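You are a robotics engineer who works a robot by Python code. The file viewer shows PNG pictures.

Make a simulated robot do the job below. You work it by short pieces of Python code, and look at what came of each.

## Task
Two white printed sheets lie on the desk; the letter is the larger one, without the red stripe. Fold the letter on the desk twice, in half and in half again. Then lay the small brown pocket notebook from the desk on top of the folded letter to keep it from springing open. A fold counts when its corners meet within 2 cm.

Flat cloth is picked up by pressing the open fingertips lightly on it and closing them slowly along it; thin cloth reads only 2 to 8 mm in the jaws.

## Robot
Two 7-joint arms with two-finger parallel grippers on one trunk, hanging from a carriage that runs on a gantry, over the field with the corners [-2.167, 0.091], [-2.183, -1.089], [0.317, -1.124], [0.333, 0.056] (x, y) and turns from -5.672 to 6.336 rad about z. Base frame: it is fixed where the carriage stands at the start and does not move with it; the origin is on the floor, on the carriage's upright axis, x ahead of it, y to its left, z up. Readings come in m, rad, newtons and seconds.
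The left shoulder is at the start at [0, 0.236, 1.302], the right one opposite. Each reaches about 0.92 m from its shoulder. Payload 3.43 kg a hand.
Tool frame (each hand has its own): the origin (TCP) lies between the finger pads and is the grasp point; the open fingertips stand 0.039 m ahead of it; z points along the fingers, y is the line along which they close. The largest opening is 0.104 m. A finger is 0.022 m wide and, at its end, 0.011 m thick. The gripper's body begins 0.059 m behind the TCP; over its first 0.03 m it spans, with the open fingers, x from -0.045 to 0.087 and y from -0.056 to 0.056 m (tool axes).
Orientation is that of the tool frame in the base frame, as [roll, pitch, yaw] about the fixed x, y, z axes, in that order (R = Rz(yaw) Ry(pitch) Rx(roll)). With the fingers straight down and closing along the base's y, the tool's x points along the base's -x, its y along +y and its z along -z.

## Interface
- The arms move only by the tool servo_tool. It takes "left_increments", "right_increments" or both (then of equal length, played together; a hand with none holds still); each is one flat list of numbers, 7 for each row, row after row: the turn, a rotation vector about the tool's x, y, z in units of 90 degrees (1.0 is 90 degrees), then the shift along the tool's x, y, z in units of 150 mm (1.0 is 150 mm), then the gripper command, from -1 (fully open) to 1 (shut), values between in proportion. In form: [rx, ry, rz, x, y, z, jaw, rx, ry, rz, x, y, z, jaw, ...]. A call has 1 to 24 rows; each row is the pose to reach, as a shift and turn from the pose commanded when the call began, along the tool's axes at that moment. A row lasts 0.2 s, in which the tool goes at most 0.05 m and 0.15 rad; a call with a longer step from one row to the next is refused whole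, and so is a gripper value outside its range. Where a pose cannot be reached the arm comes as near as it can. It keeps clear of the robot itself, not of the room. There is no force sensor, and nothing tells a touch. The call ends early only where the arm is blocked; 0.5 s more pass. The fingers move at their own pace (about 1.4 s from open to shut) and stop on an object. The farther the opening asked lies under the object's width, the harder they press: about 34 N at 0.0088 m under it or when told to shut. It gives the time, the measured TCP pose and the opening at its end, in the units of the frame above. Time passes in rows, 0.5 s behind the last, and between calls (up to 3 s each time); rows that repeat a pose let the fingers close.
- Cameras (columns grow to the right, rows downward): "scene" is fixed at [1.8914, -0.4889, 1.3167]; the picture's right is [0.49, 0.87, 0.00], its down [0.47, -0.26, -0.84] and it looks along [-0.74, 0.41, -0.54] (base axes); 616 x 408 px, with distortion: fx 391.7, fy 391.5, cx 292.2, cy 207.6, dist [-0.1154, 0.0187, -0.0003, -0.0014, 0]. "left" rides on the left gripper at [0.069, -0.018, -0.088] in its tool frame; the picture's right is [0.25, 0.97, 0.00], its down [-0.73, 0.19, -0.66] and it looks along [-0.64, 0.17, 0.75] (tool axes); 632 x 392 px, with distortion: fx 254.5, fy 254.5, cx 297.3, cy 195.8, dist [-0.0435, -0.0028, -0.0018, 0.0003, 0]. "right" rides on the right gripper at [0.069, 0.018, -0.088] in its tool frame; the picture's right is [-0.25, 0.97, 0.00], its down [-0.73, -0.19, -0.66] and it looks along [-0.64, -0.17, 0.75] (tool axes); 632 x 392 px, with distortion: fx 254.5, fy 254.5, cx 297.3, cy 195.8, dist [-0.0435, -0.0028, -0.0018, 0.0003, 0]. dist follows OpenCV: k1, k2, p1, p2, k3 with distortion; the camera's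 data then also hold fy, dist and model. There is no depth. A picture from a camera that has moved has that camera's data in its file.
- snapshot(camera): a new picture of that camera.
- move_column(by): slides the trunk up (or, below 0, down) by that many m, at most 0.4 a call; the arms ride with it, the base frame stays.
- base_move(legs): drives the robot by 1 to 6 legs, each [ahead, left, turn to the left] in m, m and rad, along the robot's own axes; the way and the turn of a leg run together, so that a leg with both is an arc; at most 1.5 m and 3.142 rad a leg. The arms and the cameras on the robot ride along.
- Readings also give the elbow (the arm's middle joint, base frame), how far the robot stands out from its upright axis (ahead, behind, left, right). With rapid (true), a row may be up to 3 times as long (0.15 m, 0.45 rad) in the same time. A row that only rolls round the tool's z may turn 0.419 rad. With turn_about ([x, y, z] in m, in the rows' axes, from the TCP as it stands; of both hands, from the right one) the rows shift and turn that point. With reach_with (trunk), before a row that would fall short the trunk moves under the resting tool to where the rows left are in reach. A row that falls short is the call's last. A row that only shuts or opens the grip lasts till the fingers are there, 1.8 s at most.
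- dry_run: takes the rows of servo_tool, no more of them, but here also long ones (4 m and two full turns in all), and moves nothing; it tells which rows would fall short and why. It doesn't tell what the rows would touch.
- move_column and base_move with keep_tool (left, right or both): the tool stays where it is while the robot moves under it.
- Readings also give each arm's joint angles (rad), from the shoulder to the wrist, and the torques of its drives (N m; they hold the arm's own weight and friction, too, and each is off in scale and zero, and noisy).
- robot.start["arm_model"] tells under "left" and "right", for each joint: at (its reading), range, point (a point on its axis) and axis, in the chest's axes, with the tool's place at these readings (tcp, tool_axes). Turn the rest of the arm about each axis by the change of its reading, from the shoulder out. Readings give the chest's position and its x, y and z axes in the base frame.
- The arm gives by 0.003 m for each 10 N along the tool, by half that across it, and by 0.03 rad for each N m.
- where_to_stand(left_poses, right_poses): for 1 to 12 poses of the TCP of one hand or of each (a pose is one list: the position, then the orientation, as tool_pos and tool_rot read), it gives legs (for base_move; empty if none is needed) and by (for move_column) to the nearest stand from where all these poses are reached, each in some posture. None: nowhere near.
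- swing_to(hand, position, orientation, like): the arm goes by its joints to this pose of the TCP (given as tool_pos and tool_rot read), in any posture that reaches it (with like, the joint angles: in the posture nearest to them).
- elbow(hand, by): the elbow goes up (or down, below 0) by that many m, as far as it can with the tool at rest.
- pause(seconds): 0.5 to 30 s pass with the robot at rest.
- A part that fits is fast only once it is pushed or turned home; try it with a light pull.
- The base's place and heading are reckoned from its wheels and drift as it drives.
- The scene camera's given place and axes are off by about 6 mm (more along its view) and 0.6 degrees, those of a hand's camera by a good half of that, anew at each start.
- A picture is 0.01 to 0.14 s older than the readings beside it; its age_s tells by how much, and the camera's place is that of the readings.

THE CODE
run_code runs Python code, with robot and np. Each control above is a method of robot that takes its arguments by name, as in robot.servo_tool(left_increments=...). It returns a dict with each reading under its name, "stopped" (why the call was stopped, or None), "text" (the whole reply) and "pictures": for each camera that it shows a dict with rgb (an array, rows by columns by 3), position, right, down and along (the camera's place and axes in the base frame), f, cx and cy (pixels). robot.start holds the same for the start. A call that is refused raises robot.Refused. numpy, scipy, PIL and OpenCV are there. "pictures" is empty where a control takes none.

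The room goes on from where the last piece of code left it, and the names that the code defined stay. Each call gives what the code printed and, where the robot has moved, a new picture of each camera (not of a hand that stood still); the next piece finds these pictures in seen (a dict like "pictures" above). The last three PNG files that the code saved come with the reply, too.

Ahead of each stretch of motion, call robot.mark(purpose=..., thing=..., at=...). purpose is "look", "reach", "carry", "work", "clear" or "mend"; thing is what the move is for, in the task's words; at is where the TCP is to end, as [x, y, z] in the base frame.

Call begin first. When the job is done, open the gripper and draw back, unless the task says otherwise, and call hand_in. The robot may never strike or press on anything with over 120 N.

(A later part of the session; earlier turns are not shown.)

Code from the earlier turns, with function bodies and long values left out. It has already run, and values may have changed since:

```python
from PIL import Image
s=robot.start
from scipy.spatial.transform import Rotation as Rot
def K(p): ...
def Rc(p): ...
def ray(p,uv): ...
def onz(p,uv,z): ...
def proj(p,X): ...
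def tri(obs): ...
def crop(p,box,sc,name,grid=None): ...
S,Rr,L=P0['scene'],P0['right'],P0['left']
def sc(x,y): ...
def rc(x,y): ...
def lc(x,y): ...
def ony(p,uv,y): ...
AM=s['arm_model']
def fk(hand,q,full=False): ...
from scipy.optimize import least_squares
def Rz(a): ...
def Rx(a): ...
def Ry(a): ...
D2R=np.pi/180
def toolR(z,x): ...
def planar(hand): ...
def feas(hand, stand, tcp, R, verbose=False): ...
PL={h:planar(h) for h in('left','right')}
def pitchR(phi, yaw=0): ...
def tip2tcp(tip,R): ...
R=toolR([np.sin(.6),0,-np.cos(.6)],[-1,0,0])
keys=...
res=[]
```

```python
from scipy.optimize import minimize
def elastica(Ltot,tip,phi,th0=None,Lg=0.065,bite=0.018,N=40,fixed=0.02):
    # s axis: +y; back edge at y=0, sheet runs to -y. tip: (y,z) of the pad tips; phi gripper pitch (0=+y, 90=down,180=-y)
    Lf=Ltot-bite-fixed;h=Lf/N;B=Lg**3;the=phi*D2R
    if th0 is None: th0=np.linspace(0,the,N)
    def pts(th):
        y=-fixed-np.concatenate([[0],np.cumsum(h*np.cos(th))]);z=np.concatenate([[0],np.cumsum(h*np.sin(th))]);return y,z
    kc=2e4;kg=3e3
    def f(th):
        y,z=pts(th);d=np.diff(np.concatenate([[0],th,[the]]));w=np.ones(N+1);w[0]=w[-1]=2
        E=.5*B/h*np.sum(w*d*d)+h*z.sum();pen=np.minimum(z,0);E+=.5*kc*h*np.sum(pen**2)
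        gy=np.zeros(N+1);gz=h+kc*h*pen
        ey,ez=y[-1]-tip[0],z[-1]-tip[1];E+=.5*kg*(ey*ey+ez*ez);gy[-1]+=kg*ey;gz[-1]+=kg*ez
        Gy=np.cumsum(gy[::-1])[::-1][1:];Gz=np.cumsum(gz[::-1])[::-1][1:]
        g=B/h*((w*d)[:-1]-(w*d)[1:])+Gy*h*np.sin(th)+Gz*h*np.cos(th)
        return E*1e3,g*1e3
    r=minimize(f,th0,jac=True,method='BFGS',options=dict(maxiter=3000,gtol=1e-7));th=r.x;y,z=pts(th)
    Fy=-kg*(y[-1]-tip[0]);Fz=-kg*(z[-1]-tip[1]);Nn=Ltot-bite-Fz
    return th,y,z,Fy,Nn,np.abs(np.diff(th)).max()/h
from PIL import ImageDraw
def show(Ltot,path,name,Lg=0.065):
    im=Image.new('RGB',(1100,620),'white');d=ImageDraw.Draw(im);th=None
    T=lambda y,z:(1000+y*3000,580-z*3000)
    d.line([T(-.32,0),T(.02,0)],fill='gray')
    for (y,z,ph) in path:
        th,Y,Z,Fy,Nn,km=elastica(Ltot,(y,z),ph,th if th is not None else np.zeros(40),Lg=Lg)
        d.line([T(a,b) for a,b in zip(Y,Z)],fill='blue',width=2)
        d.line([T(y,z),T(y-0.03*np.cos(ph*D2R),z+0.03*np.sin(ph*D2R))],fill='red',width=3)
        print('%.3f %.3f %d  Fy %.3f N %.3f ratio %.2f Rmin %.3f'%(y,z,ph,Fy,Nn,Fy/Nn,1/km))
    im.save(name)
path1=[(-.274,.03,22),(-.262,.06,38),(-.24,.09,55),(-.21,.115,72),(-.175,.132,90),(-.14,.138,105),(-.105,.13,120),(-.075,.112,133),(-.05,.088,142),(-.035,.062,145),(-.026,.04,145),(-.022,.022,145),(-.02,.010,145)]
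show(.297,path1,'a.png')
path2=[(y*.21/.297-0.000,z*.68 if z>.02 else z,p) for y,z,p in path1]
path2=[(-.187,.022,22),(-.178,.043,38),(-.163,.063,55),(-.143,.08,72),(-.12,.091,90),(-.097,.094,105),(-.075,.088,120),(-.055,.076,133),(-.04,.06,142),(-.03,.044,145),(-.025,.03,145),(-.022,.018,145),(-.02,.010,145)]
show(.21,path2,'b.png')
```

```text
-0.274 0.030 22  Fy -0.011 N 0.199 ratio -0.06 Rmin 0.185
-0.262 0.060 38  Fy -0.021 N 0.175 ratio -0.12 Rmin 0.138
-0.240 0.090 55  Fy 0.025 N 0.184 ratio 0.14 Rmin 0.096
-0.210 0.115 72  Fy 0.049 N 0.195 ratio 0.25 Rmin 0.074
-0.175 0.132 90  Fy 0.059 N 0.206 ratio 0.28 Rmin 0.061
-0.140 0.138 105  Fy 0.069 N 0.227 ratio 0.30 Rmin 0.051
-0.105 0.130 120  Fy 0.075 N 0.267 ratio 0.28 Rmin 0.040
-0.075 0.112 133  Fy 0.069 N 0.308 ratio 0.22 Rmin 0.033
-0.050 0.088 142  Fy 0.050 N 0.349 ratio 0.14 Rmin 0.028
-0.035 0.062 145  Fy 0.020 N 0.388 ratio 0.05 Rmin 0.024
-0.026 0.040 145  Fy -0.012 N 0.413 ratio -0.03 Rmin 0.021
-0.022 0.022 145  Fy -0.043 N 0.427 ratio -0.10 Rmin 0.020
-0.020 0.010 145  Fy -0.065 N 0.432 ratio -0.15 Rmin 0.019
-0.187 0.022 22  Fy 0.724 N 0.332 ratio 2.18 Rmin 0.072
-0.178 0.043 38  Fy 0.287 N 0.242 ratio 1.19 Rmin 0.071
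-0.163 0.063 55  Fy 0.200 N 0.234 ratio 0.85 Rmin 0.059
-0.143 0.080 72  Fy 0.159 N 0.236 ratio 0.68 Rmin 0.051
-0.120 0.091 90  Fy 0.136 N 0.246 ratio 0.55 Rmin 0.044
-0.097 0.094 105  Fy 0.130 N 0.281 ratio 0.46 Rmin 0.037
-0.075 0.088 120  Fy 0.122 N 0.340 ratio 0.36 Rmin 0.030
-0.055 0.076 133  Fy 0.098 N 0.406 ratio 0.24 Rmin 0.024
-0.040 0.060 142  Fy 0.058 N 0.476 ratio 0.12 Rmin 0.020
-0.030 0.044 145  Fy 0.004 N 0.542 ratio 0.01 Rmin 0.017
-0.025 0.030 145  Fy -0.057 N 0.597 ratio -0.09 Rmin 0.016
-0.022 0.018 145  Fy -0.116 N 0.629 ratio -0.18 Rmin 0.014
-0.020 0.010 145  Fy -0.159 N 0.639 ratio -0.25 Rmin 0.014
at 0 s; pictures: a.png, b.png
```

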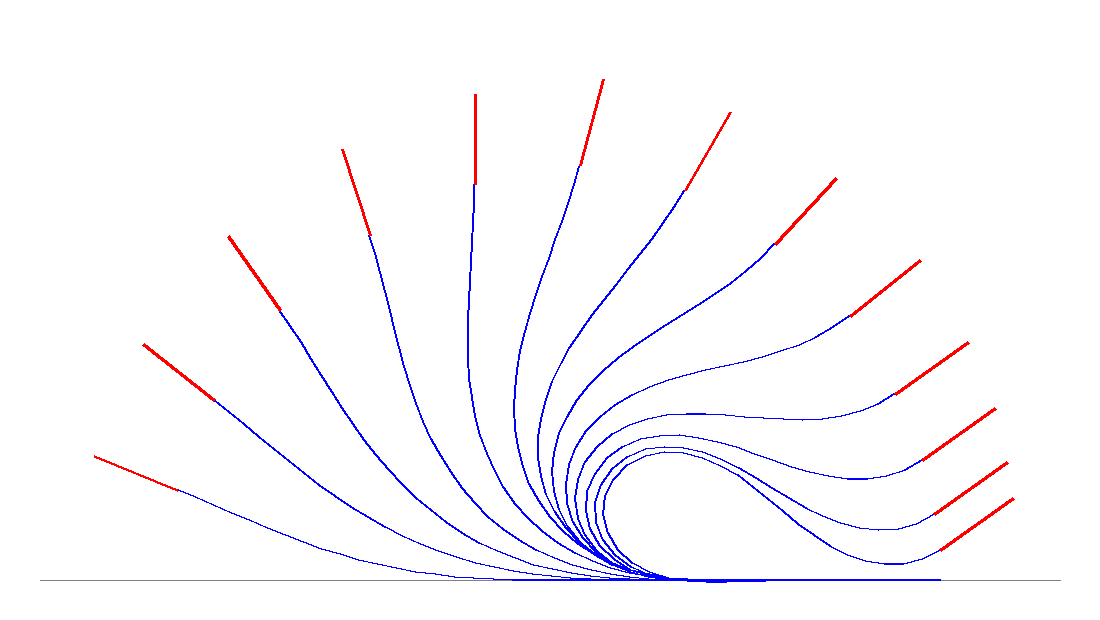

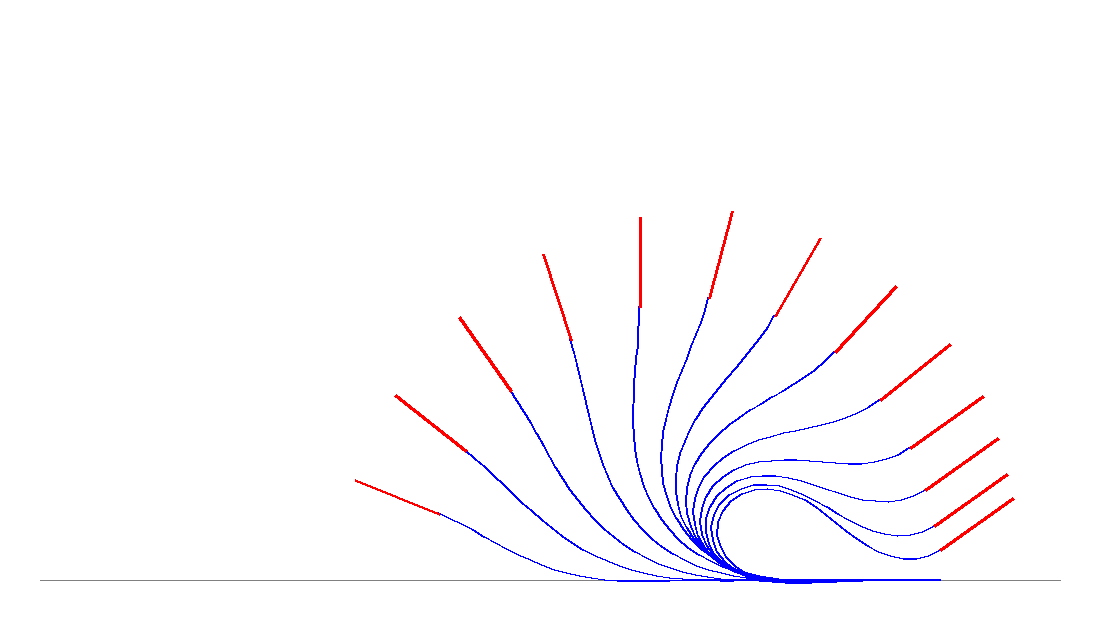

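```python
from scipy.spatial.transform import Slerp
ST=dict(s)   # last readings
def rpy2R(r): return Rot.from_euler('xyz',r).as_matrix()
def R2rpy(R): return Rot.from_matrix(R).as_euler('xyz').tolist()
def meas(h): return np.array(ST[h+'_tool_pos']),rpy2R(ST[h+'_tool_rot'])
CMD={h:[*meas(h),0.104] for h in('left','right')}
def jaw(g): return float(np.clip(1-2*g/0.104,-1,1))
def rows(h,poses,base=None):
    p0,R0=(base or CMD[h])[:2];out=[]
    for p,R,g in poses:
        out+=list(Rot.from_matrix(R0.T@R).as_rotvec()/(np.pi/2))+list(R0.T@(np.array(p)-p0)/0.15)+[jaw(g)]
    return [float(v) for v in out]
def ik(h,stand,tcp,R,q0,w=0.02):
    x,y,hd,zc=stand;Rb=Rz(hd);t=Rb.T@(np.array(tcp)-[x,y,zc]);Rt=Rb.T@R;rg=np.array(AM[h]['range']);mid=rg.mean(1);hw=(rg[:,1]-rg[:,0])/2
    def f(q):
        p,Rq=fk(h,q);return np.concatenate([(p-t)*100,Rot.from_matrix(Rt.T@Rq).as_rotvec()*20,w*(q-q0),0.1*((q-mid)/hw)**4])
    r=least_squares(f,np.clip(q0,rg[:,0]+1e-3,rg[:,1]-1e-3),bounds=(rg[:,0],rg[:,1]),max_nfev=60)
    return r.x,np.linalg.norm(r.fun[:3])/100,np.linalg.norm(r.fun[3:6])/20
def interp(a,b,n):
    sl=Slerp([0,1],Rot.from_matrix([a[1],b[1]]))
    return [(a[0]+(b[0]-a[0])*t,sl(t).as_matrix(),a[2]+(b[2]-a[2])*t) for t in np.linspace(0,1,n+1)[1:]]
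def toworld(stand,p,R):
    x,y,hd,zc=stand;return Rz(hd)@p+[x,y,zc-1.3],Rz(hd)@R
def foldkeys(path,back,z0,xb,yaw):
    out=[]
    for y,z,ph in path:
        R=pitchR(ph,yaw);tip=np.array([xb,back,z0])+Rz(yaw)@[0,y,z];out.append((tip2tcp(tip,R),R,0))
    return out
pathA=[(-.33,0.0,20),(-.279,-.012,20),(-.27,.03,28),(-.25,.062,48),(-.215,.088,72),(-.175,.10,95),(-.135,.10,115),(-.095,.09,132),(-.06,.072,142),(-.035,.05,145),(-.02,.01,145)]
for stand in [(0.26,-0.05,50*D2R,1.3),(0.31,-0.05,40*D2R,1.3),(0.22,-0.05,55*D2R,1.3),(0.28,-0.05,60*D2R,1.36)]:
    print(stand);q=np.array(s['right_joint angles']);ks=foldkeys(pathA,0.107,0.766,0.65,0)
    a=(*toworld(stand,*meas('right')),0)
    for p,R,g in interp(a,ks[0],8): q,e1,e2=ik('right',stand,p,R,q)
    for (p,R,g),pp in zip(ks,pathA):
        q,e1,e2=ik('right',stand,p,R,q);_,_,pts,_=fk('right',q,True);Wp=pts@Rz(stand[2]).T+[stand[0],stand[1],stand[3]]
        print(pp[2],np.round(q,2),round(e1,3),round(e2,3),'j3',np.round(Wp[2],2),'elb',np.round(Wp[3],2),'W',np.round(Wp[5],2))
print('monitor',tri([(S,(338,27)),(Rr,(619,189))]),tri([(S,(334,104)),(Rr,(619,189))]))
crop(Rr,(480,130,632,392),4,'a.png',10);crop(Rr,(220,140,360,300),6,'b.png',10);crop(S,(100,115,360,408),4,'c.png',20)
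```

```text
(0.26, -0.05, 0.8726646259971648, 1.3)
20 [ 0.11 -1.15 -0.37  2.38  2.86 -0.07  1.47] 0.191 0.747 j3 [ 0.33 -0.3   1.23] elb [ 0.22 -0.41  1.19] W [ 0.41 -0.23  0.91]
20 [ 0.11 -1.11 -0.23  2.22  2.86 -0.14  1.54] 0.158 0.716 j3 [ 0.34 -0.3   1.23] elb [ 0.23 -0.4   1.16] W [ 0.42 -0.22  0.89]
28 [-1.38 -1.15 -0.45  2.28  1.46  1.14  3.  ] 0.085 0.601 j3 [ 0.53 -0.32  1.23] elb [ 0.64 -0.44  1.2 ] W [ 0.51 -0.28  0.88]
48 [-1.47 -1.15 -0.45  2.35  1.6   1.2   3.  ] 0.108 0.511 j3 [ 0.54 -0.31  1.23] elb [ 0.66 -0.42  1.2 ] W [ 0.5  -0.26  0.9 ]
72 [-1.87 -1.15 -0.45  2.57  1.96  1.7   2.58] 0.116 0.605 j3 [ 0.58 -0.26  1.23] elb [ 0.73 -0.32  1.2 ] W [ 0.46 -0.21  0.96]
95 [ 0.23 -0.84  0.7   2.06  2.02  2.58 -0.44] 0.0 0.0 j3 [ 0.34 -0.27  1.19] elb [ 0.36 -0.27  1.03] W [ 0.65 -0.05  1.12]
115 [-0.06 -0.97  1.44  1.25  1.6   2.82 -0.41] 0.0 0.0 j3 [ 0.36 -0.31  1.21] elb [ 0.42 -0.22  1.08] W [0.65 0.08 1.1 ]
132 [-0.2  -0.63  1.66  0.44  1.46  2.86 -0.31] 0.009 0.039 j3 [ 0.39 -0.29  1.17] elb [ 0.47 -0.15  1.12] W [0.65 0.18 1.04]
142 [-0.26 -0.23  1.51  0.03  1.44  2.86 -0.23] 0.007 0.071 j3 [ 0.42 -0.24  1.14] elb [ 0.49 -0.09  1.13] W [0.64 0.24 1.  ]
145 [-0.29  0.02  1.2   0.03  1.45  2.86 -0.19] 0.008 0.075 j3 [ 0.44 -0.2   1.14] elb [ 0.51 -0.05  1.12] W [0.65 0.27 0.97]
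145 [-0.3   0.29  0.8   0.08  1.48  2.86 -0.14] 0.0 0.0 j3 [ 0.46 -0.16  1.14] elb [ 0.52 -0.01  1.1 ] W [0.65 0.29 0.92]
(0.31, -0.05, 0.6981317007977318, 1.3)
20 [-0.2  -1.15 -0.43  2.39  2.86 -0.14  1.58] 0.174 0.618 j3 [ 0.37 -0.35  1.23] elb [ 0.27 -0.47  1.2 ] W [ 0.42 -0.28  0.91]
20 [-0.16 -1.12 -0.23  2.21  2.86 -0.2   1.62] 0.141 0.609 j3 [ 0.37 -0.34  1.23] elb [ 0.27 -0.46  1.16] W [ 0.44 -0.26  0.88]
28 [-1.59 -1.15 -0.45  2.33  1.5   1.11  3.  ] 0.075 0.529 j3 [ 0.56 -0.34  1.23] elb [ 0.67 -0.46  1.2 ] W [ 0.52 -0.3   0.9 ]
48 [-1.72 -1.15 -0.45  2.41  1.64  1.21  3.  ] 0.096 0.448 j3 [ 0.57 -0.33  1.23] elb [ 0.7  -0.44  1.2 ] W [ 0.51 -0.27  0.91]
72 [-1.87 -1.15 -0.45  2.57  1.89  1.49  2.61] 0.111 0.58 j3 [ 0.59 -0.31  1.23] elb [ 0.72 -0.4   1.2 ] W [ 0.48 -0.24  0.96]
95 [-0.08 -0.85  0.73  2.03  2.02  2.59 -0.31] 0.0 0.0 j3 [ 0.37 -0.32  1.19] elb [ 0.39 -0.3   1.03] W [ 0.65 -0.05  1.12]
115 [-0.33 -0.95  1.5   1.15  1.6   2.85 -0.34] 0.0 0.0 j3 [ 0.39 -0.34  1.21] elb [ 0.45 -0.24  1.09] W [0.65 0.08 1.1 ]
132 [-0.44 -0.51  1.66  0.28  1.51  2.86 -0.22] 0.012 0.034 j3 [ 0.43 -0.3   1.16] elb [ 0.5  -0.15  1.13] W [0.65 0.18 1.04]
142 [-0.5  -0.15  1.43  0.03  1.49  2.86 -0.17] 0.01 0.1 j3 [ 0.45 -0.25  1.14] elb [ 0.51 -0.1   1.13] W [0.64 0.23 1.  ]
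145 [-0.52  0.14  1.08  0.03  1.5   2.86 -0.13] 0.012 0.092 j3 [ 0.47 -0.21  1.14] elb [ 0.53 -0.06  1.12] W [0.65 0.27 0.96]
145 [-0.53  0.44  0.62  0.08  1.53  2.86 -0.08] 0.0 0.0 j3 [ 0.49 -0.17  1.15] elb [ 0.54 -0.01  1.11] W [0.65 0.29 0.92]
(0.22, -0.05, 0.9599310885968813, 1.3)
20 [-1.17 -1.15 -0.45  2.13  1.39  1.11  3.  ] 0.089 0.819 j3 [ 0.49 -0.31  1.23] elb [ 0.58 -0.45  1.2 ] W [ 0.5  -0.32  0.86]
20 [-1.31 -1.15 -0.45  2.18  1.46  1.14  3.  ] 0.072 0.743 j3 [ 0.51 -0.3   1.23] elb [ 0.61 -0.42  1.2 ] W [ 0.5  -0.29  0.87]
28 [-1.32 -1.15 -0.45  2.22  1.43  1.22  3.  ] 0.089 0.668 j3 [ 0.51 -0.3   1.23] elb [ 0.61 -0.42  1.2 ] W [ 0.49 -0.28  0.87]
48 [-1.4  -1.15 -0.45  2.3   1.57  1.27  3.  ] 0.114 0.579 j3 [ 0.52 -0.29  1.23] elb [ 0.63 -0.4   1.2 ] W [ 0.48 -0.26  0.89]
72 [-1.87 -1.15 -0.45  2.57  1.98  1.86  2.54] 0.123 0.658 j3 [ 0.55 -0.23  1.23] elb [ 0.71 -0.28  1.2 ] W [ 0.44 -0.19  0.96]
95 [-1.87 -1.15 -0.45  2.57  2.04  1.88  2.37] 0.148 0.795 j3 [ 0.55 -0.23  1.23] elb [ 0.71 -0.28  1.2 ] W [ 0.44 -0.19  0.96]
115 [-1.87 -1.15 -0.39  2.57  2.03  2.03  2.09] 0.182 0.973 j3 [ 0.55 -0.23  1.23] elb [ 0.71 -0.28  1.19] W [ 0.42 -0.19  0.96]
132 [-0.04 -0.62  1.66  0.43  1.42  2.86 -0.39] 0.003 0.015 j3 [ 0.36 -0.26  1.17] elb [ 0.45 -0.13  1.12] W [0.65 0.18 1.04]
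142 [-0.11 -0.21  1.49  0.03  1.39  2.86 -0.29] 0.004 0.043 j3 [ 0.4  -0.22  1.14] elb [ 0.48 -0.07  1.13] W [0.65 0.24 1.  ]
145 [-0.14  0.03  1.19  0.03  1.4   2.86 -0.25] 0.005 0.049 j3 [ 0.42 -0.18  1.14] elb [ 0.49 -0.03  1.12] W [0.65 0.27 0.96]
145 [-0.15  0.25  0.8   0.14  1.43  2.86 -0.2 ] 0.0 0.0 j3 [ 0.43 -0.15  1.14] elb [ 0.5  -0.01  1.1 ] W [0.65 0.29 0.92]
(0.28, -0.05, 1.0471975511965976, 1.36)
20 [-0.93 -1.15 -0.45  2.13  1.57  0.68  3.  ] 0.074 0.763 j3 [ 0.54 -0.3   1.29] elb [ 0.61 -0.45  1.26] W [ 0.54 -0.31  0.92]
20 [-1.04 -1.15 -0.45  2.19  1.61  0.72  3.  ] 0.056 0.701 j3 [ 0.56 -0.3   1.29] elb [ 0.64 -0.44  1.26] W [ 0.55 -0.29  0.93]
28 [-1.03 -1.15 -0.45  2.23  1.59  0.78  3.  ] 0.069 0.567 j3 [ 0.56 -0.3   1.29] elb [ 0.63 -0.44  1.26] W [ 0.54 -0.27  0.94]
48 [-1.12 -1.15 -0.45  2.29  1.7   0.84  3.  ] 0.087 0.36 j3 [ 0.57 -0.29  1.29] elb [ 0.66 -0.42  1.26] W [ 0.54 -0.25  0.95]
72 [-1.85 -1.15 -0.45  2.57  2.24  1.59  2.68] 0.084 0.413 j3 [ 0.63 -0.2   1.29] elb [ 0.79 -0.24  1.26] W [ 0.51 -0.17  1.02]
95 [-1.87 -1.15 -0.45  2.57  2.3   1.6   2.57] 0.108 0.557 j3 [ 0.63 -0.2   1.29] elb [ 0.79 -0.24  1.26] W [ 0.51 -0.17  1.02]
115 [-1.87 -1.15 -0.4   2.57  2.31  1.72  2.39] 0.147 0.786 j3 [ 0.63 -0.2   1.29] elb [ 0.79 -0.24  1.25] W [ 0.49 -0.17  1.02]
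132 [-1.87 -1.15 -0.37  2.57  2.31  1.81  2.23] 0.188 1.005 j3 [ 0.63 -0.2   1.29] elb [ 0.78 -0.24  1.25] W [ 0.49 -0.17  1.03]
142 [-1.87 -1.15 -0.39  2.57  2.32  1.76  2.22] 0.22 1.159 j3 [ 0.63 -0.2   1.29] elb [ 0.78 -0.24  1.25] W [ 0.49 -0.17  1.02]
145 [-1.87 -1.15 -0.44  2.57  2.34  1.62  2.32] 0.238 1.231 j3 [ 0.63 -0.2   1.29] elb [ 0.79 -0.24  1.26] W [ 0.5  -0.17  1.02]
145 [-1.87 -1.15 -0.39  2.45  2.37  1.47  2.45] 0.247 1.254 j3 [ 0.63 -0.2   1.29] elb [ 0.78 -0.24  1.25] W [ 0.52 -0.18  0.99]
monitor (array([0.6409, 0.3373, 1.0166]), [0.1271, 0.1271]) (array([0.6895, 0.3705, 0.8507]), [0.0028, 0.0028])
at 0 s; pictures: a.png, b.png, c.png
```

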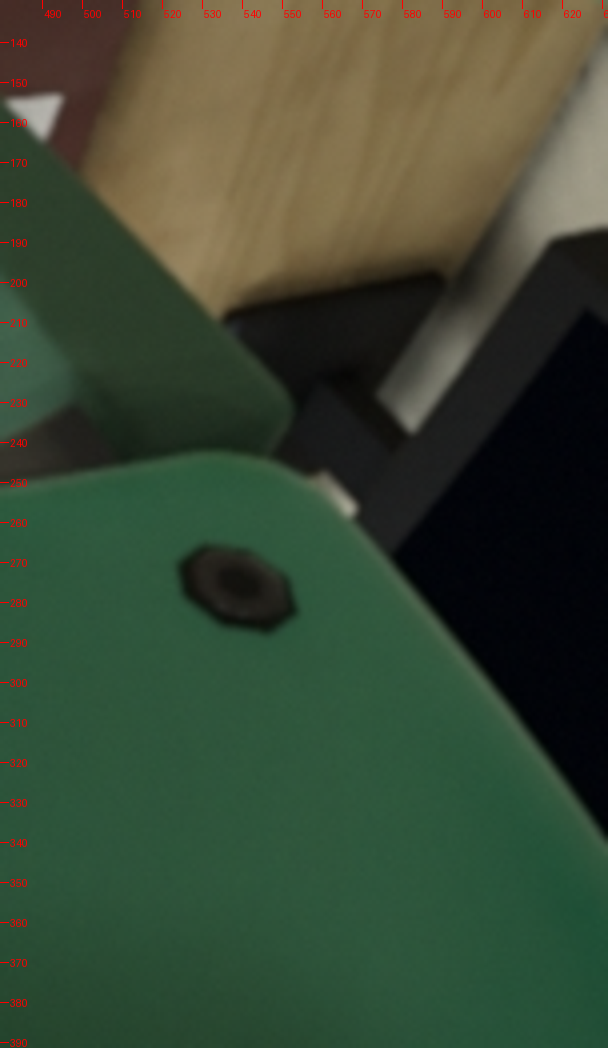

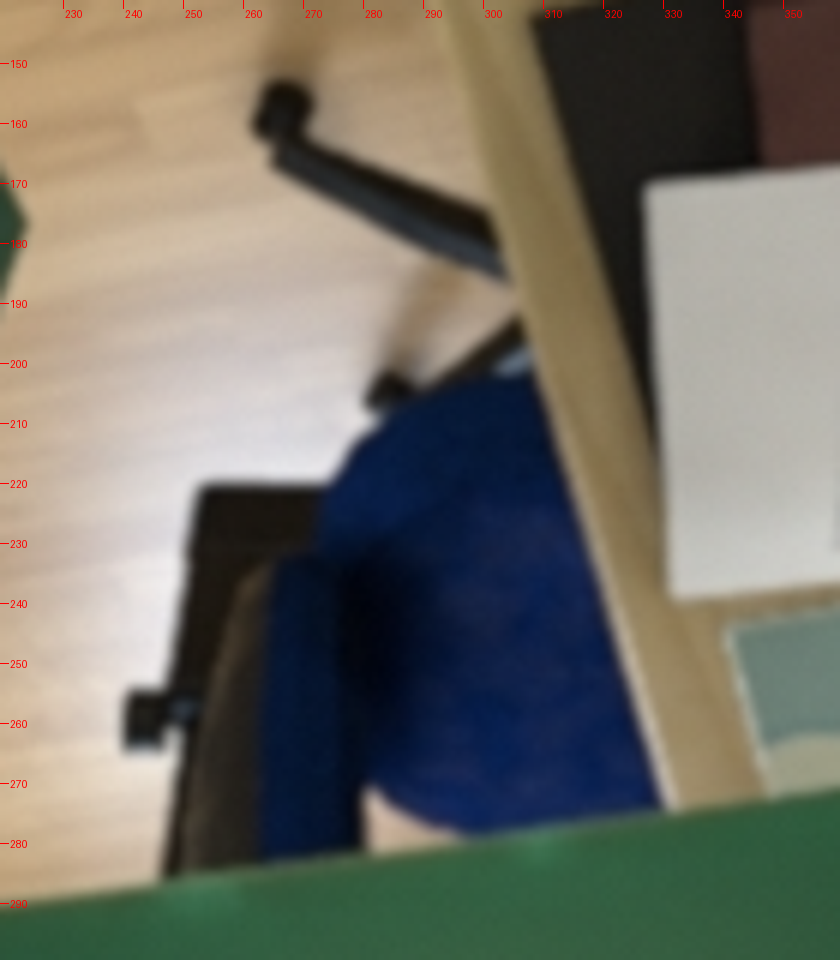

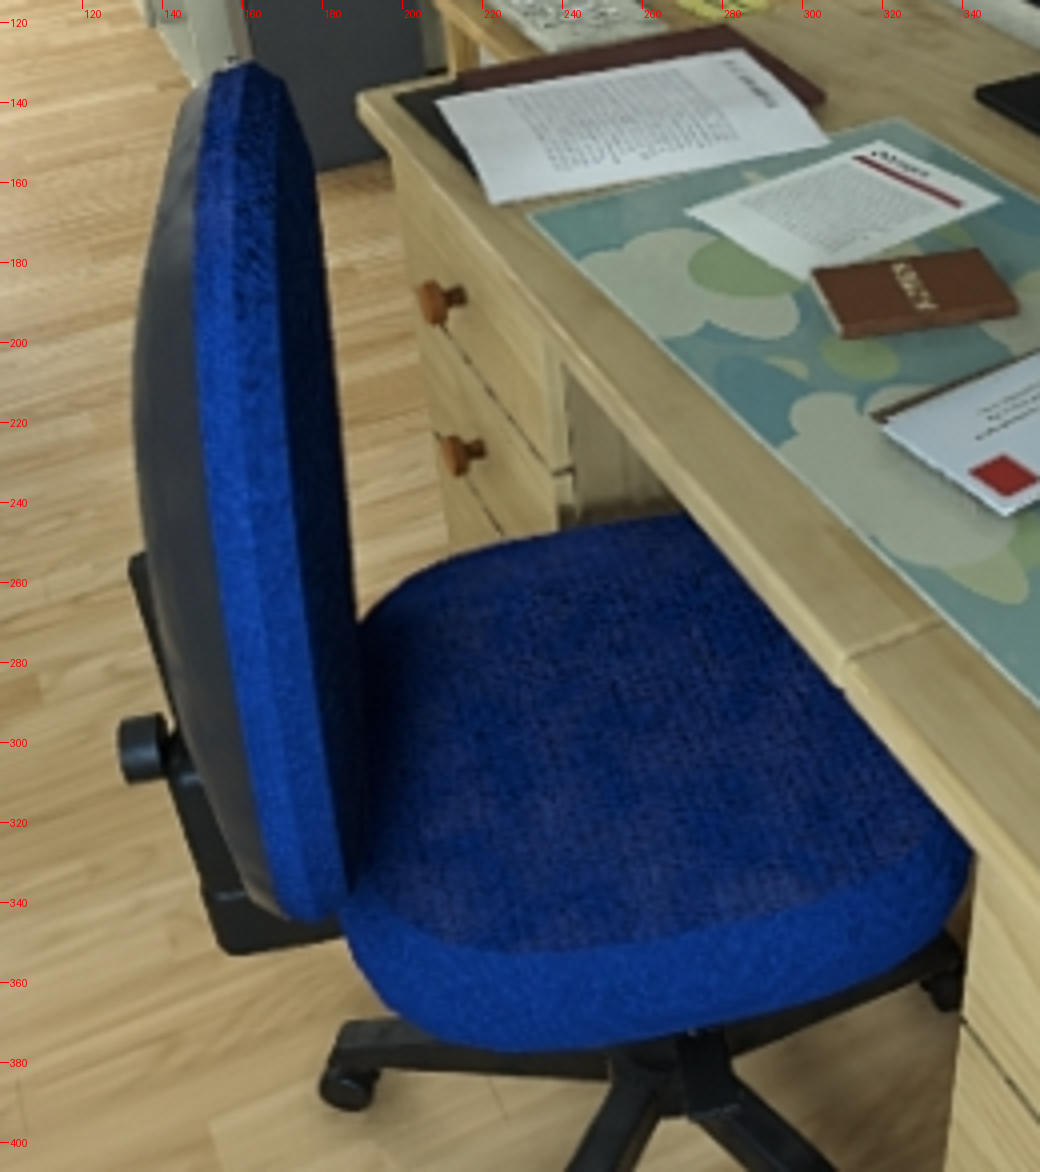

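```python
print('chair knob',tri([(S,(135,301)),(Rr,(244,259))]))
pathA=[(-.32,-0.012,20),(-.279,-.012,20),(-.27,.03,28),(-.25,.062,48),(-.215,.088,72),(-.175,.098,92),(-.135,.095,110),(-.095,.082,124),(-.06,.062,135),(-.035,.04,142),(-.02,.01,145)]
ks=foldkeys(pathA,0.107,0.766,0.65,0)
ks2=foldkeys([(-.1,.075,105),(-.055,.06,130),(-.03,.035,142),(-.02,.01,145)],0.08,0.766,0.65,0)
res=[]
for x in (0.1,0.15,0.2,0.25,0.31):
  for y in (0.04,0.0,-0.05,-0.1,-0.15):
    for h in np.arange(20,80,10):
      for zc in (1.25,1.3,1.35,1.4,1.45):
        st=(x,y,h*D2R,zc);ms=[feas('right',st,t,R)[0] for t,R,_ in ks+ks2]
        res.append((round(min(ms),2),x,y,int(h),zc,np.round(ms,2)))
res.sort(key=lambda r:-r[0])
for r in res[:25]:print(*r)
```

```text
chair knob (array([ 1.0664, -0.4917,  0.5677]), [0.0065, 0.0065])
0.26 0.25 0.04 40 1.4 [0.27 0.29 0.32 0.34 0.46 0.45 0.35 0.31 0.29 0.26 0.31 0.41 0.33 0.26 0.3 ]
0.25 0.15 0.04 40 1.35 [0.27 0.28 0.32 0.39 0.42 0.41 0.34 0.3  0.27 0.25 0.32 0.42 0.34 0.27 0.29]
0.24 0.31 0.04 30 1.4 [0.27 0.3  0.33 0.33 0.38 0.42 0.32 0.29 0.28 0.24 0.31 0.38 0.31 0.26 0.28]
0.23 0.15 0.0 50 1.35 [0.24 0.27 0.3  0.36 0.39 0.38 0.32 0.27 0.25 0.23 0.28 0.4  0.29 0.24 0.25]
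0.22 0.1 0.04 40 1.3 [0.23 0.26 0.29 0.34 0.36 0.33 0.29 0.26 0.24 0.22 0.27 0.33 0.28 0.22 0.25]
0.22 0.2 0.04 40 1.35 [0.22 0.26 0.29 0.33 0.37 0.36 0.32 0.24 0.26 0.22 0.25 0.36 0.26 0.23 0.24]
0.21 0.31 0.0 40 1.4 [0.21 0.29 0.31 0.32 0.28 0.35 0.29 0.27 0.26 0.23 0.3  0.36 0.28 0.24 0.26]
0.2 0.1 0.04 50 1.3 [0.2  0.22 0.23 0.28 0.33 0.33 0.27 0.22 0.24 0.2  0.22 0.34 0.24 0.22 0.23]
0.2 0.1 0.0 50 1.3 [0.22 0.25 0.28 0.32 0.37 0.33 0.26 0.22 0.21 0.2  0.23 0.32 0.26 0.2  0.22]
0.2 0.25 0.04 30 1.35 [0.23 0.27 0.28 0.31 0.39 0.35 0.3  0.24 0.23 0.2  0.23 0.36 0.26 0.21 0.22]
0.19 0.25 0.04 40 1.35 [0.2  0.23 0.24 0.26 0.36 0.35 0.25 0.21 0.2  0.19 0.2  0.31 0.22 0.2  0.21]
0.18 0.15 0.04 50 1.35 [0.18 0.24 0.26 0.33 0.37 0.38 0.33 0.28 0.28 0.23 0.26 0.38 0.29 0.25 0.26]
0.18 0.31 0.04 20 1.35 [0.22 0.28 0.28 0.3  0.39 0.35 0.28 0.22 0.21 0.18 0.24 0.34 0.23 0.19 0.22]
0.17 0.15 0.04 40 1.3 [0.19 0.22 0.25 0.29 0.33 0.32 0.25 0.21 0.2  0.17 0.2  0.32 0.23 0.18 0.2 ]
0.17 0.15 0.0 40 1.3 [0.22 0.27 0.29 0.35 0.35 0.33 0.25 0.2  0.18 0.17 0.24 0.3  0.25 0.18 0.21]
0.17 0.2 0.04 30 1.3 [0.2  0.25 0.25 0.31 0.33 0.3  0.23 0.18 0.18 0.17 0.2  0.3  0.22 0.18 0.19]
0.17 0.25 0.0 40 1.35 [0.23 0.27 0.27 0.29 0.4  0.35 0.27 0.21 0.2  0.17 0.22 0.31 0.23 0.18 0.21]
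0.17 0.31 0.0 30 1.35 [0.23 0.29 0.24 0.31 0.35 0.35 0.25 0.18 0.18 0.17 0.21 0.31 0.22 0.18 0.2 ]
0.16 0.2 0.0 50 1.35 [0.16 0.23 0.27 0.29 0.38 0.35 0.28 0.22 0.23 0.2  0.23 0.34 0.23 0.21 0.22]
0.16 0.31 0.04 30 1.35 [0.19 0.23 0.23 0.25 0.35 0.35 0.23 0.19 0.19 0.16 0.2  0.29 0.19 0.18 0.19]
0.15 0.15 0.04 50 1.3 [0.15 0.18 0.2  0.25 0.28 0.28 0.26 0.19 0.18 0.17 0.17 0.3  0.18 0.18 0.19]
0.15 0.15 0.0 50 1.3 [0.18 0.22 0.22 0.28 0.31 0.29 0.23 0.17 0.2  0.15 0.17 0.3  0.2  0.17 0.18]
0.15 0.15 -0.05 50 1.3 [0.23 0.29 0.28 0.33 0.34 0.3  0.22 0.17 0.17 0.15 0.22 0.28 0.22 0.15 0.19]
0.15 0.25 0.04 20 1.3 [0.21 0.26 0.25 0.3  0.32 0.3  0.22 0.16 0.18 0.15 0.18 0.29 0.2  0.16 0.17]
0.15 0.31 -0.05 40 1.35 [0.25 0.3  0.2  0.34 0.24 0.34 0.22 0.18 0.17 0.15 0.25 0.3  0.21 0.16 0.2 ]
at 0 s; pictures: none, as the robot has not moved
```

```python
print('wood chair', onz(S,(41,268),0), onz(S,(42,190),0), [np.round(ony(S,(14,102),y),2) for y in (-0.7,-0.8,-0.9)])
stand=(0.27,0.02,40*D2R,1.39);home=(0,0,0,1.3)
def torobot(stand,p,R):
    x,y,hd,zc=stand;return Rz(hd).T@(p-[x,y,zc-1.3]),Rz(hd).T@R
q=np.array([-0.3,0.3,0.8,0.1,1.5,2.8,-0.1])
for (p,R,g),pp in list(zip(ks,pathA))[::-1]:
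    q,e1,e2=ik('right',stand,p,R,q);_,_,pts,_=fk('right',q,True);Wp=pts@Rz(stand[2]).T+[stand[0],stand[1],stand[3]]
    print(pp[2],np.round(q,2),round(e1,3),round(e2,3),'j3',np.round(Wp[2],2),'elb',np.round(Wp[3],2),'W',np.round(Wp[5],2))
Rm=pitchR(50);pm=tip2tcp((0.66,-0.21,0.90),Rm)
qR,e1,e2=ik('right',stand,pm,Rm,q);print('mid',qR,e1,e2)
yawL=-6.6*D2R
def leftR(tilt,yaw): return Rz(yaw)@toolR([np.sin(tilt*D2R),0,-np.cos(tilt*D2R)],[-1,0,0])
RL=leftR(30,yawL);pL=tip2tcp((0.585,0.13,0.86),RL)
qL,e1,e2=ik('left',stand,pL,RL,np.array(s['left_joint angles']));print('left',qL,e1,e2,fk('left',qL,True)[2])
def jpath(h,qa,qb,n,g0,g1,stand):
    out=[]
    for t in np.linspace(0,1,n+1)[1:]:
        u=0.5*t+0.5*(3*t*t-2*t**3)
        p,R=fk(h,qa+(qb-qa)*u);out.append((Rz(stand[2])@p+[stand[0],stand[1],stand[3]],Rz(stand[2])@R,g0+(g1-g0)*u))
    return out
def steps(h,poses):
    a=CMD[h];m1=m2=0
    for b in poses:
        m1=max(m1,np.linalg.norm(b[0]-a[0]));m2=max(m2,Rot.from_matrix(a[1].T@b[1]).magnitude());a=b
    return round(m1,4),round(m2,4)
pr=jpath('right',np.array(s['right_joint angles']),qR,24,.104,.05,home)
pl=jpath('left',np.array(s['left_joint angles']),qL,24,.104,.06,home)
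print(steps('right',pr),steps('left',pl))
for a,b in list(zip(pr,pl))[::3]: print(a[0],b[0],np.linalg.norm(a[0]-b[0]))
print(robot.dry_run(left_increments=rows('left',pl),right_increments=rows('right',pr))['text'])
```

```text
wood chair [-0.0428 -0.9111  0.    ] [-0.9835 -0.904   0.    ] [array([ 0.36, -0.7 ,  0.96]), array([-0.36, -0.8 ,  0.78]), array([-1.08, -0.9 ,  0.61])]
145 [-0.41  0.46  0.2   0.4   1.75  2.51  0.15] 0.0 0.0 j3 [ 0.45 -0.1   1.25] elb [0.51 0.02 1.14] W [0.65 0.29 0.92]
142 [-0.39  0.09  0.73  0.34  1.66  2.61  0.02] 0.0 0.0 j3 [ 0.43 -0.15  1.23] elb [ 0.5  -0.02  1.15] W [0.65 0.27 0.96]
135 [-0.34 -0.28  1.14  0.4   1.74  2.53  0.02] 0.0 0.0 j3 [ 0.4  -0.2   1.23] elb [ 0.47 -0.07  1.16] W [0.65 0.23 1.01]
124 [-0.24 -0.67  1.27  0.82  1.85  2.44 -0.03] 0.0 0.0 j3 [ 0.36 -0.24  1.26] elb [ 0.43 -0.14  1.15] W [0.65 0.15 1.06]
110 [-0.07 -0.72  0.77  1.59  1.97  2.4  -0.2 ] 0.0 0.0 j3 [ 0.34 -0.24  1.27] elb [ 0.38 -0.2   1.11] W [0.65 0.06 1.1 ]
92 [ 0.28 -0.66  0.25  2.13  2.36  2.15 -0.34] 0.0 0.0 j3 [ 0.33 -0.2   1.26] elb [ 0.3  -0.21  1.1 ] W [ 0.65 -0.06  1.12]
72 [ 0.81 -0.65  0.12  2.18  2.76  2.07 -0.78] 0.0 0.0 j3 [ 0.32 -0.15  1.26] elb [ 0.27 -0.14  1.1 ] W [ 0.65 -0.19  1.1 ]
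48 [ 1.29 -0.45  0.04  1.9   2.84  2.43 -1.44] 0.0 0.0 j3 [ 0.36 -0.12  1.24] elb [ 0.34 -0.11  1.08] W [ 0.65 -0.31  1.02]
28 [ 1.48 -0.38  0.4   1.2   2.77  2.69 -1.88] 0.0 0.0 j3 [ 0.38 -0.12  1.24] elb [ 0.41 -0.15  1.08] W [ 0.65 -0.39  0.91]
20 [ 1.53 -0.1   0.21  0.9   2.81  2.64 -1.99] 0.0 0.0 j3 [ 0.41 -0.15  1.23] elb [ 0.45 -0.19  1.07] W [ 0.65 -0.41  0.84]
20 [ 1.6  -0.04  0.38  0.61  2.74  2.64 -2.08] 0.0 0.0 j3 [ 0.42 -0.16  1.23] elb [ 0.47 -0.23  1.09] W [ 0.65 -0.45  0.84]
mid [ 1.4262 -0.8401  0.9986  1.4212  2.5357  2.7214 -1.7616] 4.873713075812519e-06 2.447777840873576e-05
left [-0.8615 -0.2937  0.1487  1.8404  2.7216  1.3863  2.7996] 2.6128863442722364e-06 3.930396866125353e-05 [[ 0.      0.2359  0.1028]
 [ 0.      0.2359  0.    ]
 [-0.0305  0.2714 -0.1547]
 [-0.0215  0.261  -0.3202]
 [ 0.0594  0.1667 -0.3423]
 [ 0.2249 -0.0261 -0.3104]
 [ 0.249  -0.0516 -0.3711]]
(np.float64(0.0302), 0.1417) (np.float64(0.0214), 0.0551)
[ 0.3932 -0.1125  1.0419] [0.4367 0.1837 1.0123] 0.300875227772156
[ 0.3961 -0.1726  1.0148] [0.4339 0.1602 0.9834] 0.33636597562945664
[ 0.384  -0.2478  0.9809] [0.4288 0.1265 0.9469] 0.37856730286033663
[ 0.3507 -0.3233  0.9448] [0.4192 0.0837 0.9078] 0.4143613497873863
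[ 0.2997 -0.3844  0.9109] [0.4021 0.0347 0.8712] 0.43328209872347956
[ 0.2421 -0.4235  0.8822] [ 0.3763 -0.0148  0.8413] 0.4321879930048989
[ 0.19   -0.4417  0.8605] [ 0.3449 -0.058   0.8203] 0.4157943460200059
[ 0.1515 -0.4464  0.8459] [ 0.3145 -0.09    0.8081] 0.3937046946525789
every row is in reach
at 0 s; pictures: scene
```

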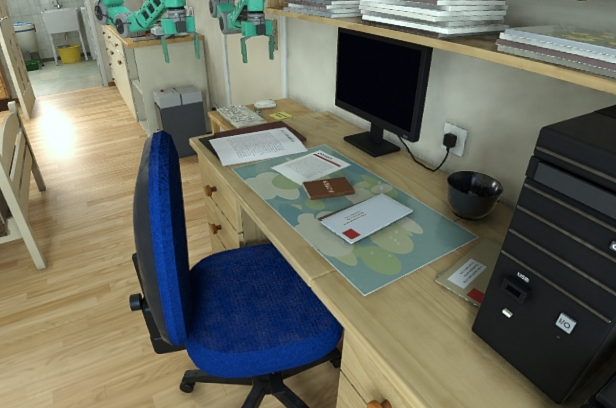

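```python
def feas2(hand,stand,tcp,R,br=1):
    x,y,h,zc=stand;sg=1 if hand=='left' else -1
    Ls,an,q0=PL[hand];m=AM[hand];rg=np.array(m['range']);ax=np.array(m['axis']);ax/=np.linalg.norm(ax,axis=1)[:,None]
    Rb=Rz(h);t=Rb.T@(np.array(tcp)-[x,y,zc]);Rt=Rb.T@R
    d=t-0.2145*Rt[:,2]-[0,sg*0.2359,0];az=np.arctan2(d[1],d[0]);r=np.hypot(d[0],d[1]);q1=sg*az
    ph=np.linspace(-1.9,0.7,66)
    ex=r-Ls[2]*np.cos(ph);ez=d[2]-Ls[2]*np.sin(ph);dd=np.hypot(ex,ez)
    c=(dd**2-Ls[0]**2-Ls[1]**2)/(2*Ls[0]*Ls[1]);ok=np.abs(c)<=1
    be=np.arccos(np.clip(c,-1,1));a1=np.arctan2(ez,ex)-np.arctan2(Ls[1]*np.sin(be),Ls[0]+Ls[1]*np.cos(be))
    wr=lambda a:(a+np.pi)%(2*np.pi)-np.pi
    q2=q0[1]+wr(a1-an[0]);q3=q0[2]+be-(an[1]-an[0]);q4=q0[3]+wr(ph-a1-be-(an[2]-an[1]))
    Rf=Rot.from_rotvec(ax[0]*(q1-q0[0]))*Rot.from_rotvec(np.outer(ph-an[2],ax[1]))
    zp=Rf.inv().apply(Rt[:,2]);f0=ax[4]*np.sign(ax[4][0]);z0=np.array(m['tool_axes'])[2]
    cb=zp@f0;cq=(cb-0.25)/0.75;q6=br*np.arccos(np.clip(cq,-1,1))
    R6=Rot.from_rotvec(np.outer(q6-q0[5],ax[5]));z6=R6.apply(z0);a5=ax[4]
    u=z6-np.outer(z6@a5,a5);v=zp-np.outer(zp@a5,a5);d5=np.arctan2(np.cross(u,v)@a5,(u*v).sum(1));q5=wr(q0[4]+d5)
    x6=(Rf*Rot.from_rotvec(np.outer(d5,a5))*R6).apply(np.array(m['tool_axes'])[0])
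    q7=wr(q0[6]+np.sign(ax[6]@z0)*np.arctan2(np.cross(x6,Rt[:,0])@Rt[:,2],x6@Rt[:,0]))
    Q=np.stack([q1+0*ph,q2,q3,q4,q5,q6,q7],1);M=np.minimum(Q-rg[:,0],rg[:,1]-Q);M[:,5]=(2.06-np.arccos(cb))*1.5
    mg=M.min(1);mg[~ok]=-1-np.abs(c[~ok])*.01;i=np.argmax(mg)
    return mg[i],Q[i]
for p,R,_ in ks: print(*feas2('right',stand,p,R),*feas2('right',stand,p,R,-1))
res=[]
for x in (0.05,0.1,0.15,0.2,0.25,0.31):
  for y in (0.04,-0.02,-0.08,-0.15):
    for h in np.arange(20,80,10):
      for zc in (1.25,1.3,1.35,1.4):
        st=(x,y,h*D2R,zc);ms=[feas2('right',st,t,R)[0] for t,R,_ in ks+ks2[2:]]
        res.append((round(min(ms),2),x,y,int(h),zc,np.round(ms,2)))
res.sort(key=lambda r:-r[0])
for r in res[:20]:print(*r)
```

```text
0.09284972705186556 [ 1.6027 -0.0597  0.4756  0.5143  2.7695  2.5876 -2.0571] 0.04408648700295448 [ 1.6027  0.0894  0.027   0.8938  1.9002 -2.7519 -2.8935]
0.045327177136395225 [ 1.5277 -0.1012  0.2144  0.897   2.817   2.6333 -1.9868] 0.057151450250866986 [ 1.5277 -0.1012  0.2144  0.897   1.8589 -2.6333 -2.9448]
0.07593674562144548 [ 1.4786 -0.4154  0.4774  1.1482  2.7864  2.6626 -1.8675] 0.13461606946727067 [ 1.4786 -0.5021  0.6899  0.9825  1.8056 -2.5904 -2.8662]
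0.013940025762968933 [ 1.2851 -0.5121  0.1702  1.8322  2.8484  2.4129 -1.4292] 0.2617745495085495 [ 1.2851 -0.5121  0.1702  1.8322  1.5455 -2.4129 -2.7321]
0.10720380766428983 [ 0.8099 -0.6396  0.0921  2.1977  2.7551  2.0711 -0.7824] 0.36796598498791466 [ 0.8099 -0.6396  0.0921  2.1977  1.0149 -2.0711 -2.5226]
0.3852643427931821 [ 0.2797 -0.6002  0.1501  2.1804  2.3514  2.1694 -0.3448] 0.3852643427931821 [ 0.2797 -0.6002  0.1501  2.1804  0.7257 -2.1694 -1.9704]
0.31780668720926664 [-0.0673 -0.8075  0.9219  1.4958  2.0118  2.3439 -0.1466] 0.31780668720926664 [-0.0673 -0.8075  0.9219  1.4958  0.6114 -2.3439 -1.5469]
0.25457335512656165 [-0.2446 -0.6833  1.3081  0.7855  1.8623  2.4221 -0.0124] 0.25457335512656165 [-0.2446 -0.6833  1.3081  0.7855  0.5727 -2.4221 -1.302 ]
0.19852925878835936 [-0.3395 -0.2805  1.2573  0.2334  1.8173  2.4348  0.1096] 0.19852925878835936 [-0.3395 -0.2805  1.2573  0.2334  0.5463 -2.4348 -1.1613]
0.16897956920539026 [-0.3868  0.0935  0.7978  0.2389  1.7205  2.5386  0.0849] 0.16897956920539026 [-0.3868  0.0935  0.7978  0.2389  0.6079 -2.5386 -1.0276]
0.21959679202326887 [-0.4078  0.4631  0.2927  0.2545  1.8168  2.4243  0.2316] 0.21959679202326887 [-0.4078  0.4631  0.2927  0.2545  0.5305 -2.4243 -1.0547]
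0.08 0.31 0.04 40 1.4 [0.14 0.14 0.13 0.16 0.08 0.25 0.3  0.28 0.21 0.14 0.2  0.19 0.18]
0.07 0.25 0.04 40 1.35 [0.1  0.07 0.08 0.12 0.23 0.36 0.24 0.18 0.17 0.09 0.12 0.11 0.14]
0.07 0.25 -0.02 50 1.35 [0.09 0.07 0.07 0.08 0.16 0.35 0.2  0.14 0.12 0.07 0.12 0.1  0.09]
0.07 0.31 0.04 40 1.35 [0.07 0.14 0.13 0.15 0.18 0.21 0.18 0.14 0.1  0.08 0.08 0.09 0.09]
0.06 0.2 0.04 50 1.35 [0.09 0.06 0.08 0.12 0.27 0.36 0.29 0.24 0.2  0.14 0.16 0.16 0.18]
0.06 0.31 0.04 30 1.35 [0.11 0.06 0.09 0.1  0.17 0.35 0.19 0.14 0.12 0.07 0.11 0.11 0.09]
0.04 0.2 0.04 50 1.3 [0.05 0.06 0.08 0.12 0.21 0.25 0.17 0.09 0.06 0.04 0.06 0.1  0.08]
0.03 0.2 0.04 40 1.3 [0.05 0.03 0.03 0.1  0.27 0.24 0.22 0.12 0.12 0.05 0.07 0.07 0.09]
0.02 0.15 0.04 50 1.3 [0.07 0.02 0.04 0.11 0.29 0.27 0.25 0.13 0.13 0.1  0.12 0.12 0.13]
0.01 0.05 0.04 60 1.25 [0.03 0.01 0.01 0.12 0.21 0.19 0.17 0.15 0.16 0.09 0.1  0.12 0.14]
0.01 0.15 -0.02 60 1.3 [0.01 0.03 0.05 0.12 0.26 0.24 0.22 0.12 0.12 0.04 0.07 0.06 0.09]
0.01 0.2 -0.02 50 1.3 [0.05 0.01 0.04 0.09 0.27 0.23 0.17 0.07 0.06 0.01 0.05 0.04 0.03]
0.01 0.25 0.04 30 1.3 [0.06 0.02 0.03 0.09 0.28 0.24 0.18 0.09 0.08 0.01 0.05 0.04 0.05]
0.01 0.25 0.04 40 1.3 [0.05 0.07 0.08 0.12 0.25 0.24 0.12 0.07 0.05 0.02 0.01 0.06 0.03]
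0.01 0.31 0.04 20 1.3 [0.05 0.02 0.03 0.09 0.27 0.23 0.15 0.05 0.04 0.01 0.05 0.04 0.02]
-0.0 0.1 0.04 60 1.3 [-0.    0.05  0.06  0.11  0.29  0.31  0.26  0.21  0.19  0.14  0.13  0.19  0.17]
0.0 0.1 -0.02 60 1.25 [0.04 0.   0.02 0.09 0.22 0.18 0.1  0.05 0.08 0.   0.02 0.03 0.05]
0.0 0.15 -0.02 60 1.35 [0.01 0.   0.05 0.07 0.27 0.36 0.32 0.24 0.19 0.15 0.17 0.17 0.19]
0.0 0.2 -0.08 60 1.3 [0.02 0.03 0.02 0.07 0.28 0.23 0.13 0.03 0.02 0.   0.03 0.01 0.03]
-0.0 0.25 0.04 50 1.35 [-0.    0.06  0.1   0.16  0.25  0.31  0.21  0.18  0.13  0.11  0.1   0.15  0.12]
at 0 s; pictures: none, as the robot has not moved
```

```python
def gripR(phi,psi,yaw=0): return pitchR(phi,yaw)@Ry(psi*D2R)
def foldkeys(path,back,z0,xb,yaw,psi=0):
    out=[]
    for y,z,ph in path:
        R=gripR(ph,psi,yaw);tip=np.array([xb,back,z0])+Rz(yaw)@[0,y,z];out.append((tip2tcp(tip,R),R,0))
    return out
for psi in (10,20):
  ks=foldkeys(pathA,0.107,0.766,0.66,0,psi);res=[]
  for x in (0.15,0.2,0.25,0.31):
    for y in (0.04,-0.02,-0.08):
      for h in np.arange(30,80,10):
        for zc in (1.3,1.35,1.4,1.45):
          st=(x,y,h*D2R,zc);ms=[feas2('right',st,t,R)[0] for t,R,_ in ks]
          res.append((round(min(ms),2),x,y,int(h),zc,np.round(ms,2)))
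  res.sort(key=lambda r:-r[0]);print(psi,ks[0][1][:,2])
  for r in res[:10]:print(*r)
```

```text
10 [ 0.1736  0.9254 -0.3368]
0.03 0.31 0.04 40 1.3 [0.06 0.08 0.06 0.12 0.04 0.14 0.16 0.05 0.03 0.05 0.04]
0.01 0.2 0.04 50 1.3 [0.03 0.02 0.01 0.07 0.17 0.32 0.26 0.21 0.14 0.15 0.16]
0.01 0.25 0.04 40 1.3 [0.03 0.01 0.02 0.03 0.12 0.28 0.23 0.16 0.11 0.09 0.11]
-0.03 0.31 0.04 30 1.3 [ 0.05  0.01  0.02 -0.03  0.07  0.25  0.18  0.12  0.06  0.05  0.06]
-0.04 0.31 0.04 40 1.35 [ 0.06  0.08  0.09  0.03 -0.04  0.19  0.27  0.17  0.13  0.13  0.13]
-0.07 0.2 0.04 50 1.35 [ 0.03 -0.07  0.01 -0.05  0.07  0.33  0.37  0.32  0.26  0.25  0.22]
-0.07 0.25 0.04 50 1.3 [-0.07 -0.02  0.02  0.11  0.12  0.18  0.2   0.1   0.05  0.07  0.09]
-0.07 0.25 0.04 50 1.35 [-0.07 -0.02  0.02  0.06  0.03  0.22  0.34  0.21  0.21  0.17  0.19]
-0.07 0.25 0.04 50 1.4 [-0.07 -0.02  0.02 -0.05 -0.05  0.29  0.45  0.34  0.32  0.27  0.29]
-0.08 0.25 -0.02 50 1.3 [ 0.02  0.02  0.02 -0.08  0.07  0.26  0.17  0.11  0.05  0.04  0.05]
20 [ 0.342   0.883  -0.3214]
0.04 0.2 -0.08 40 1.3 [0.2  0.3  0.24 0.04 0.07 0.53 0.37 0.28 0.2  0.17 0.26]
0.02 0.15 0.04 30 1.3 [0.11 0.2  0.17 0.02 0.03 0.54 0.53 0.44 0.4  0.32 0.35]
0.02 0.25 -0.08 40 1.3 [0.06 0.17 0.14 0.02 0.06 0.38 0.3  0.2  0.17 0.1  0.16]
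0.02 0.31 -0.08 30 1.3 [0.02 0.18 0.18 0.07 0.12 0.4  0.28 0.19 0.12 0.1  0.17]
0.01 0.15 -0.08 50 1.3 [0.16 0.28 0.2  0.01 0.06 0.53 0.44 0.3  0.26 0.22 0.24]
0.01 0.2 -0.02 30 1.3 [0.17 0.28 0.2  0.01 0.05 0.54 0.46 0.33 0.29 0.22 0.26]
0.0 0.15 -0.02 40 1.3 [0.14 0.24 0.2  0.   0.02 0.54 0.46 0.38 0.32 0.26 0.28]
-0.01 0.2 -0.08 50 1.3 [ 0.05  0.16  0.1  -0.01  0.02  0.37  0.33  0.23  0.2   0.15  0.16]
-0.02 0.2 -0.02 40 1.3 [ 0.04  0.14  0.1  -0.02  0.    0.37  0.39  0.29  0.25  0.19  0.22]
-0.02 0.25 -0.02 30 1.3 [ 0.05  0.17  0.11 -0.02  0.01  0.37  0.34  0.24  0.21  0.17  0.19]
at 0 s; pictures: none, as the robot has not moved
```

```python
def dense(keys,dp=0.03,da=0.13):
    out=[]
    for a,b in zip(keys[:-1],keys[1:]):
        n=int(max(1,np.ceil(np.linalg.norm(b[0]-a[0])/dp),np.ceil(Rot.from_matrix(a[1].T@b[1]).magnitude()/da)))
        out+=interp(a,b,n)
    return out
for stand in [(0.31,0.035,40*D2R,1.39),(0.29,0.035,43*D2R,1.38),(0.25,0.035,45*D2R,1.37),(0.22,0.035,50*D2R,1.37)]:
    ks=foldkeys(pathA,0.107,0.766,0.65,0,0)
    Rm=pitchR(45);pm=tip2tcp((0.66,-0.24,0.86),Rm)
    mg,qR=feas2('right',stand,pm,Rm)
    pr=jpath('right',np.array(s['right_joint angles']),qR,6,.104,.05,home)
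    seq=pr+[(*torobot(stand,p,R),0) for p,R,_ in ks]
    print(stand,round(mg,2),np.round([feas2('right',stand,p,R)[0] for p,R,_ in ks],2),robot.dry_run(right_increments=rows('right',seq))['text'])
```

```text
(0.31, 0.035, 0.6981317007977318, 1.39) 0.14 [0.15 0.13 0.12 0.14 0.08 0.3  0.28 0.22 0.21 0.14 0.17] every row is in reach
(0.29, 0.035, 0.7504915783575618, 1.38) 0.14 [0.11 0.11 0.13 0.15 0.15 0.34 0.25 0.24 0.2  0.14 0.17] every row is in reach
(0.25, 0.035, 0.7853981633974483, 1.37) 0.14 [0.11 0.08 0.09 0.15 0.18 0.37 0.28 0.23 0.21 0.14 0.16] every row is in reach
(0.22, 0.035, 0.8726646259971648, 1.37) 0.13 [0.06 0.08 0.09 0.14 0.23 0.42 0.29 0.26 0.24 0.16 0.19] every row is in reach
at 0 s; pictures: scene
```

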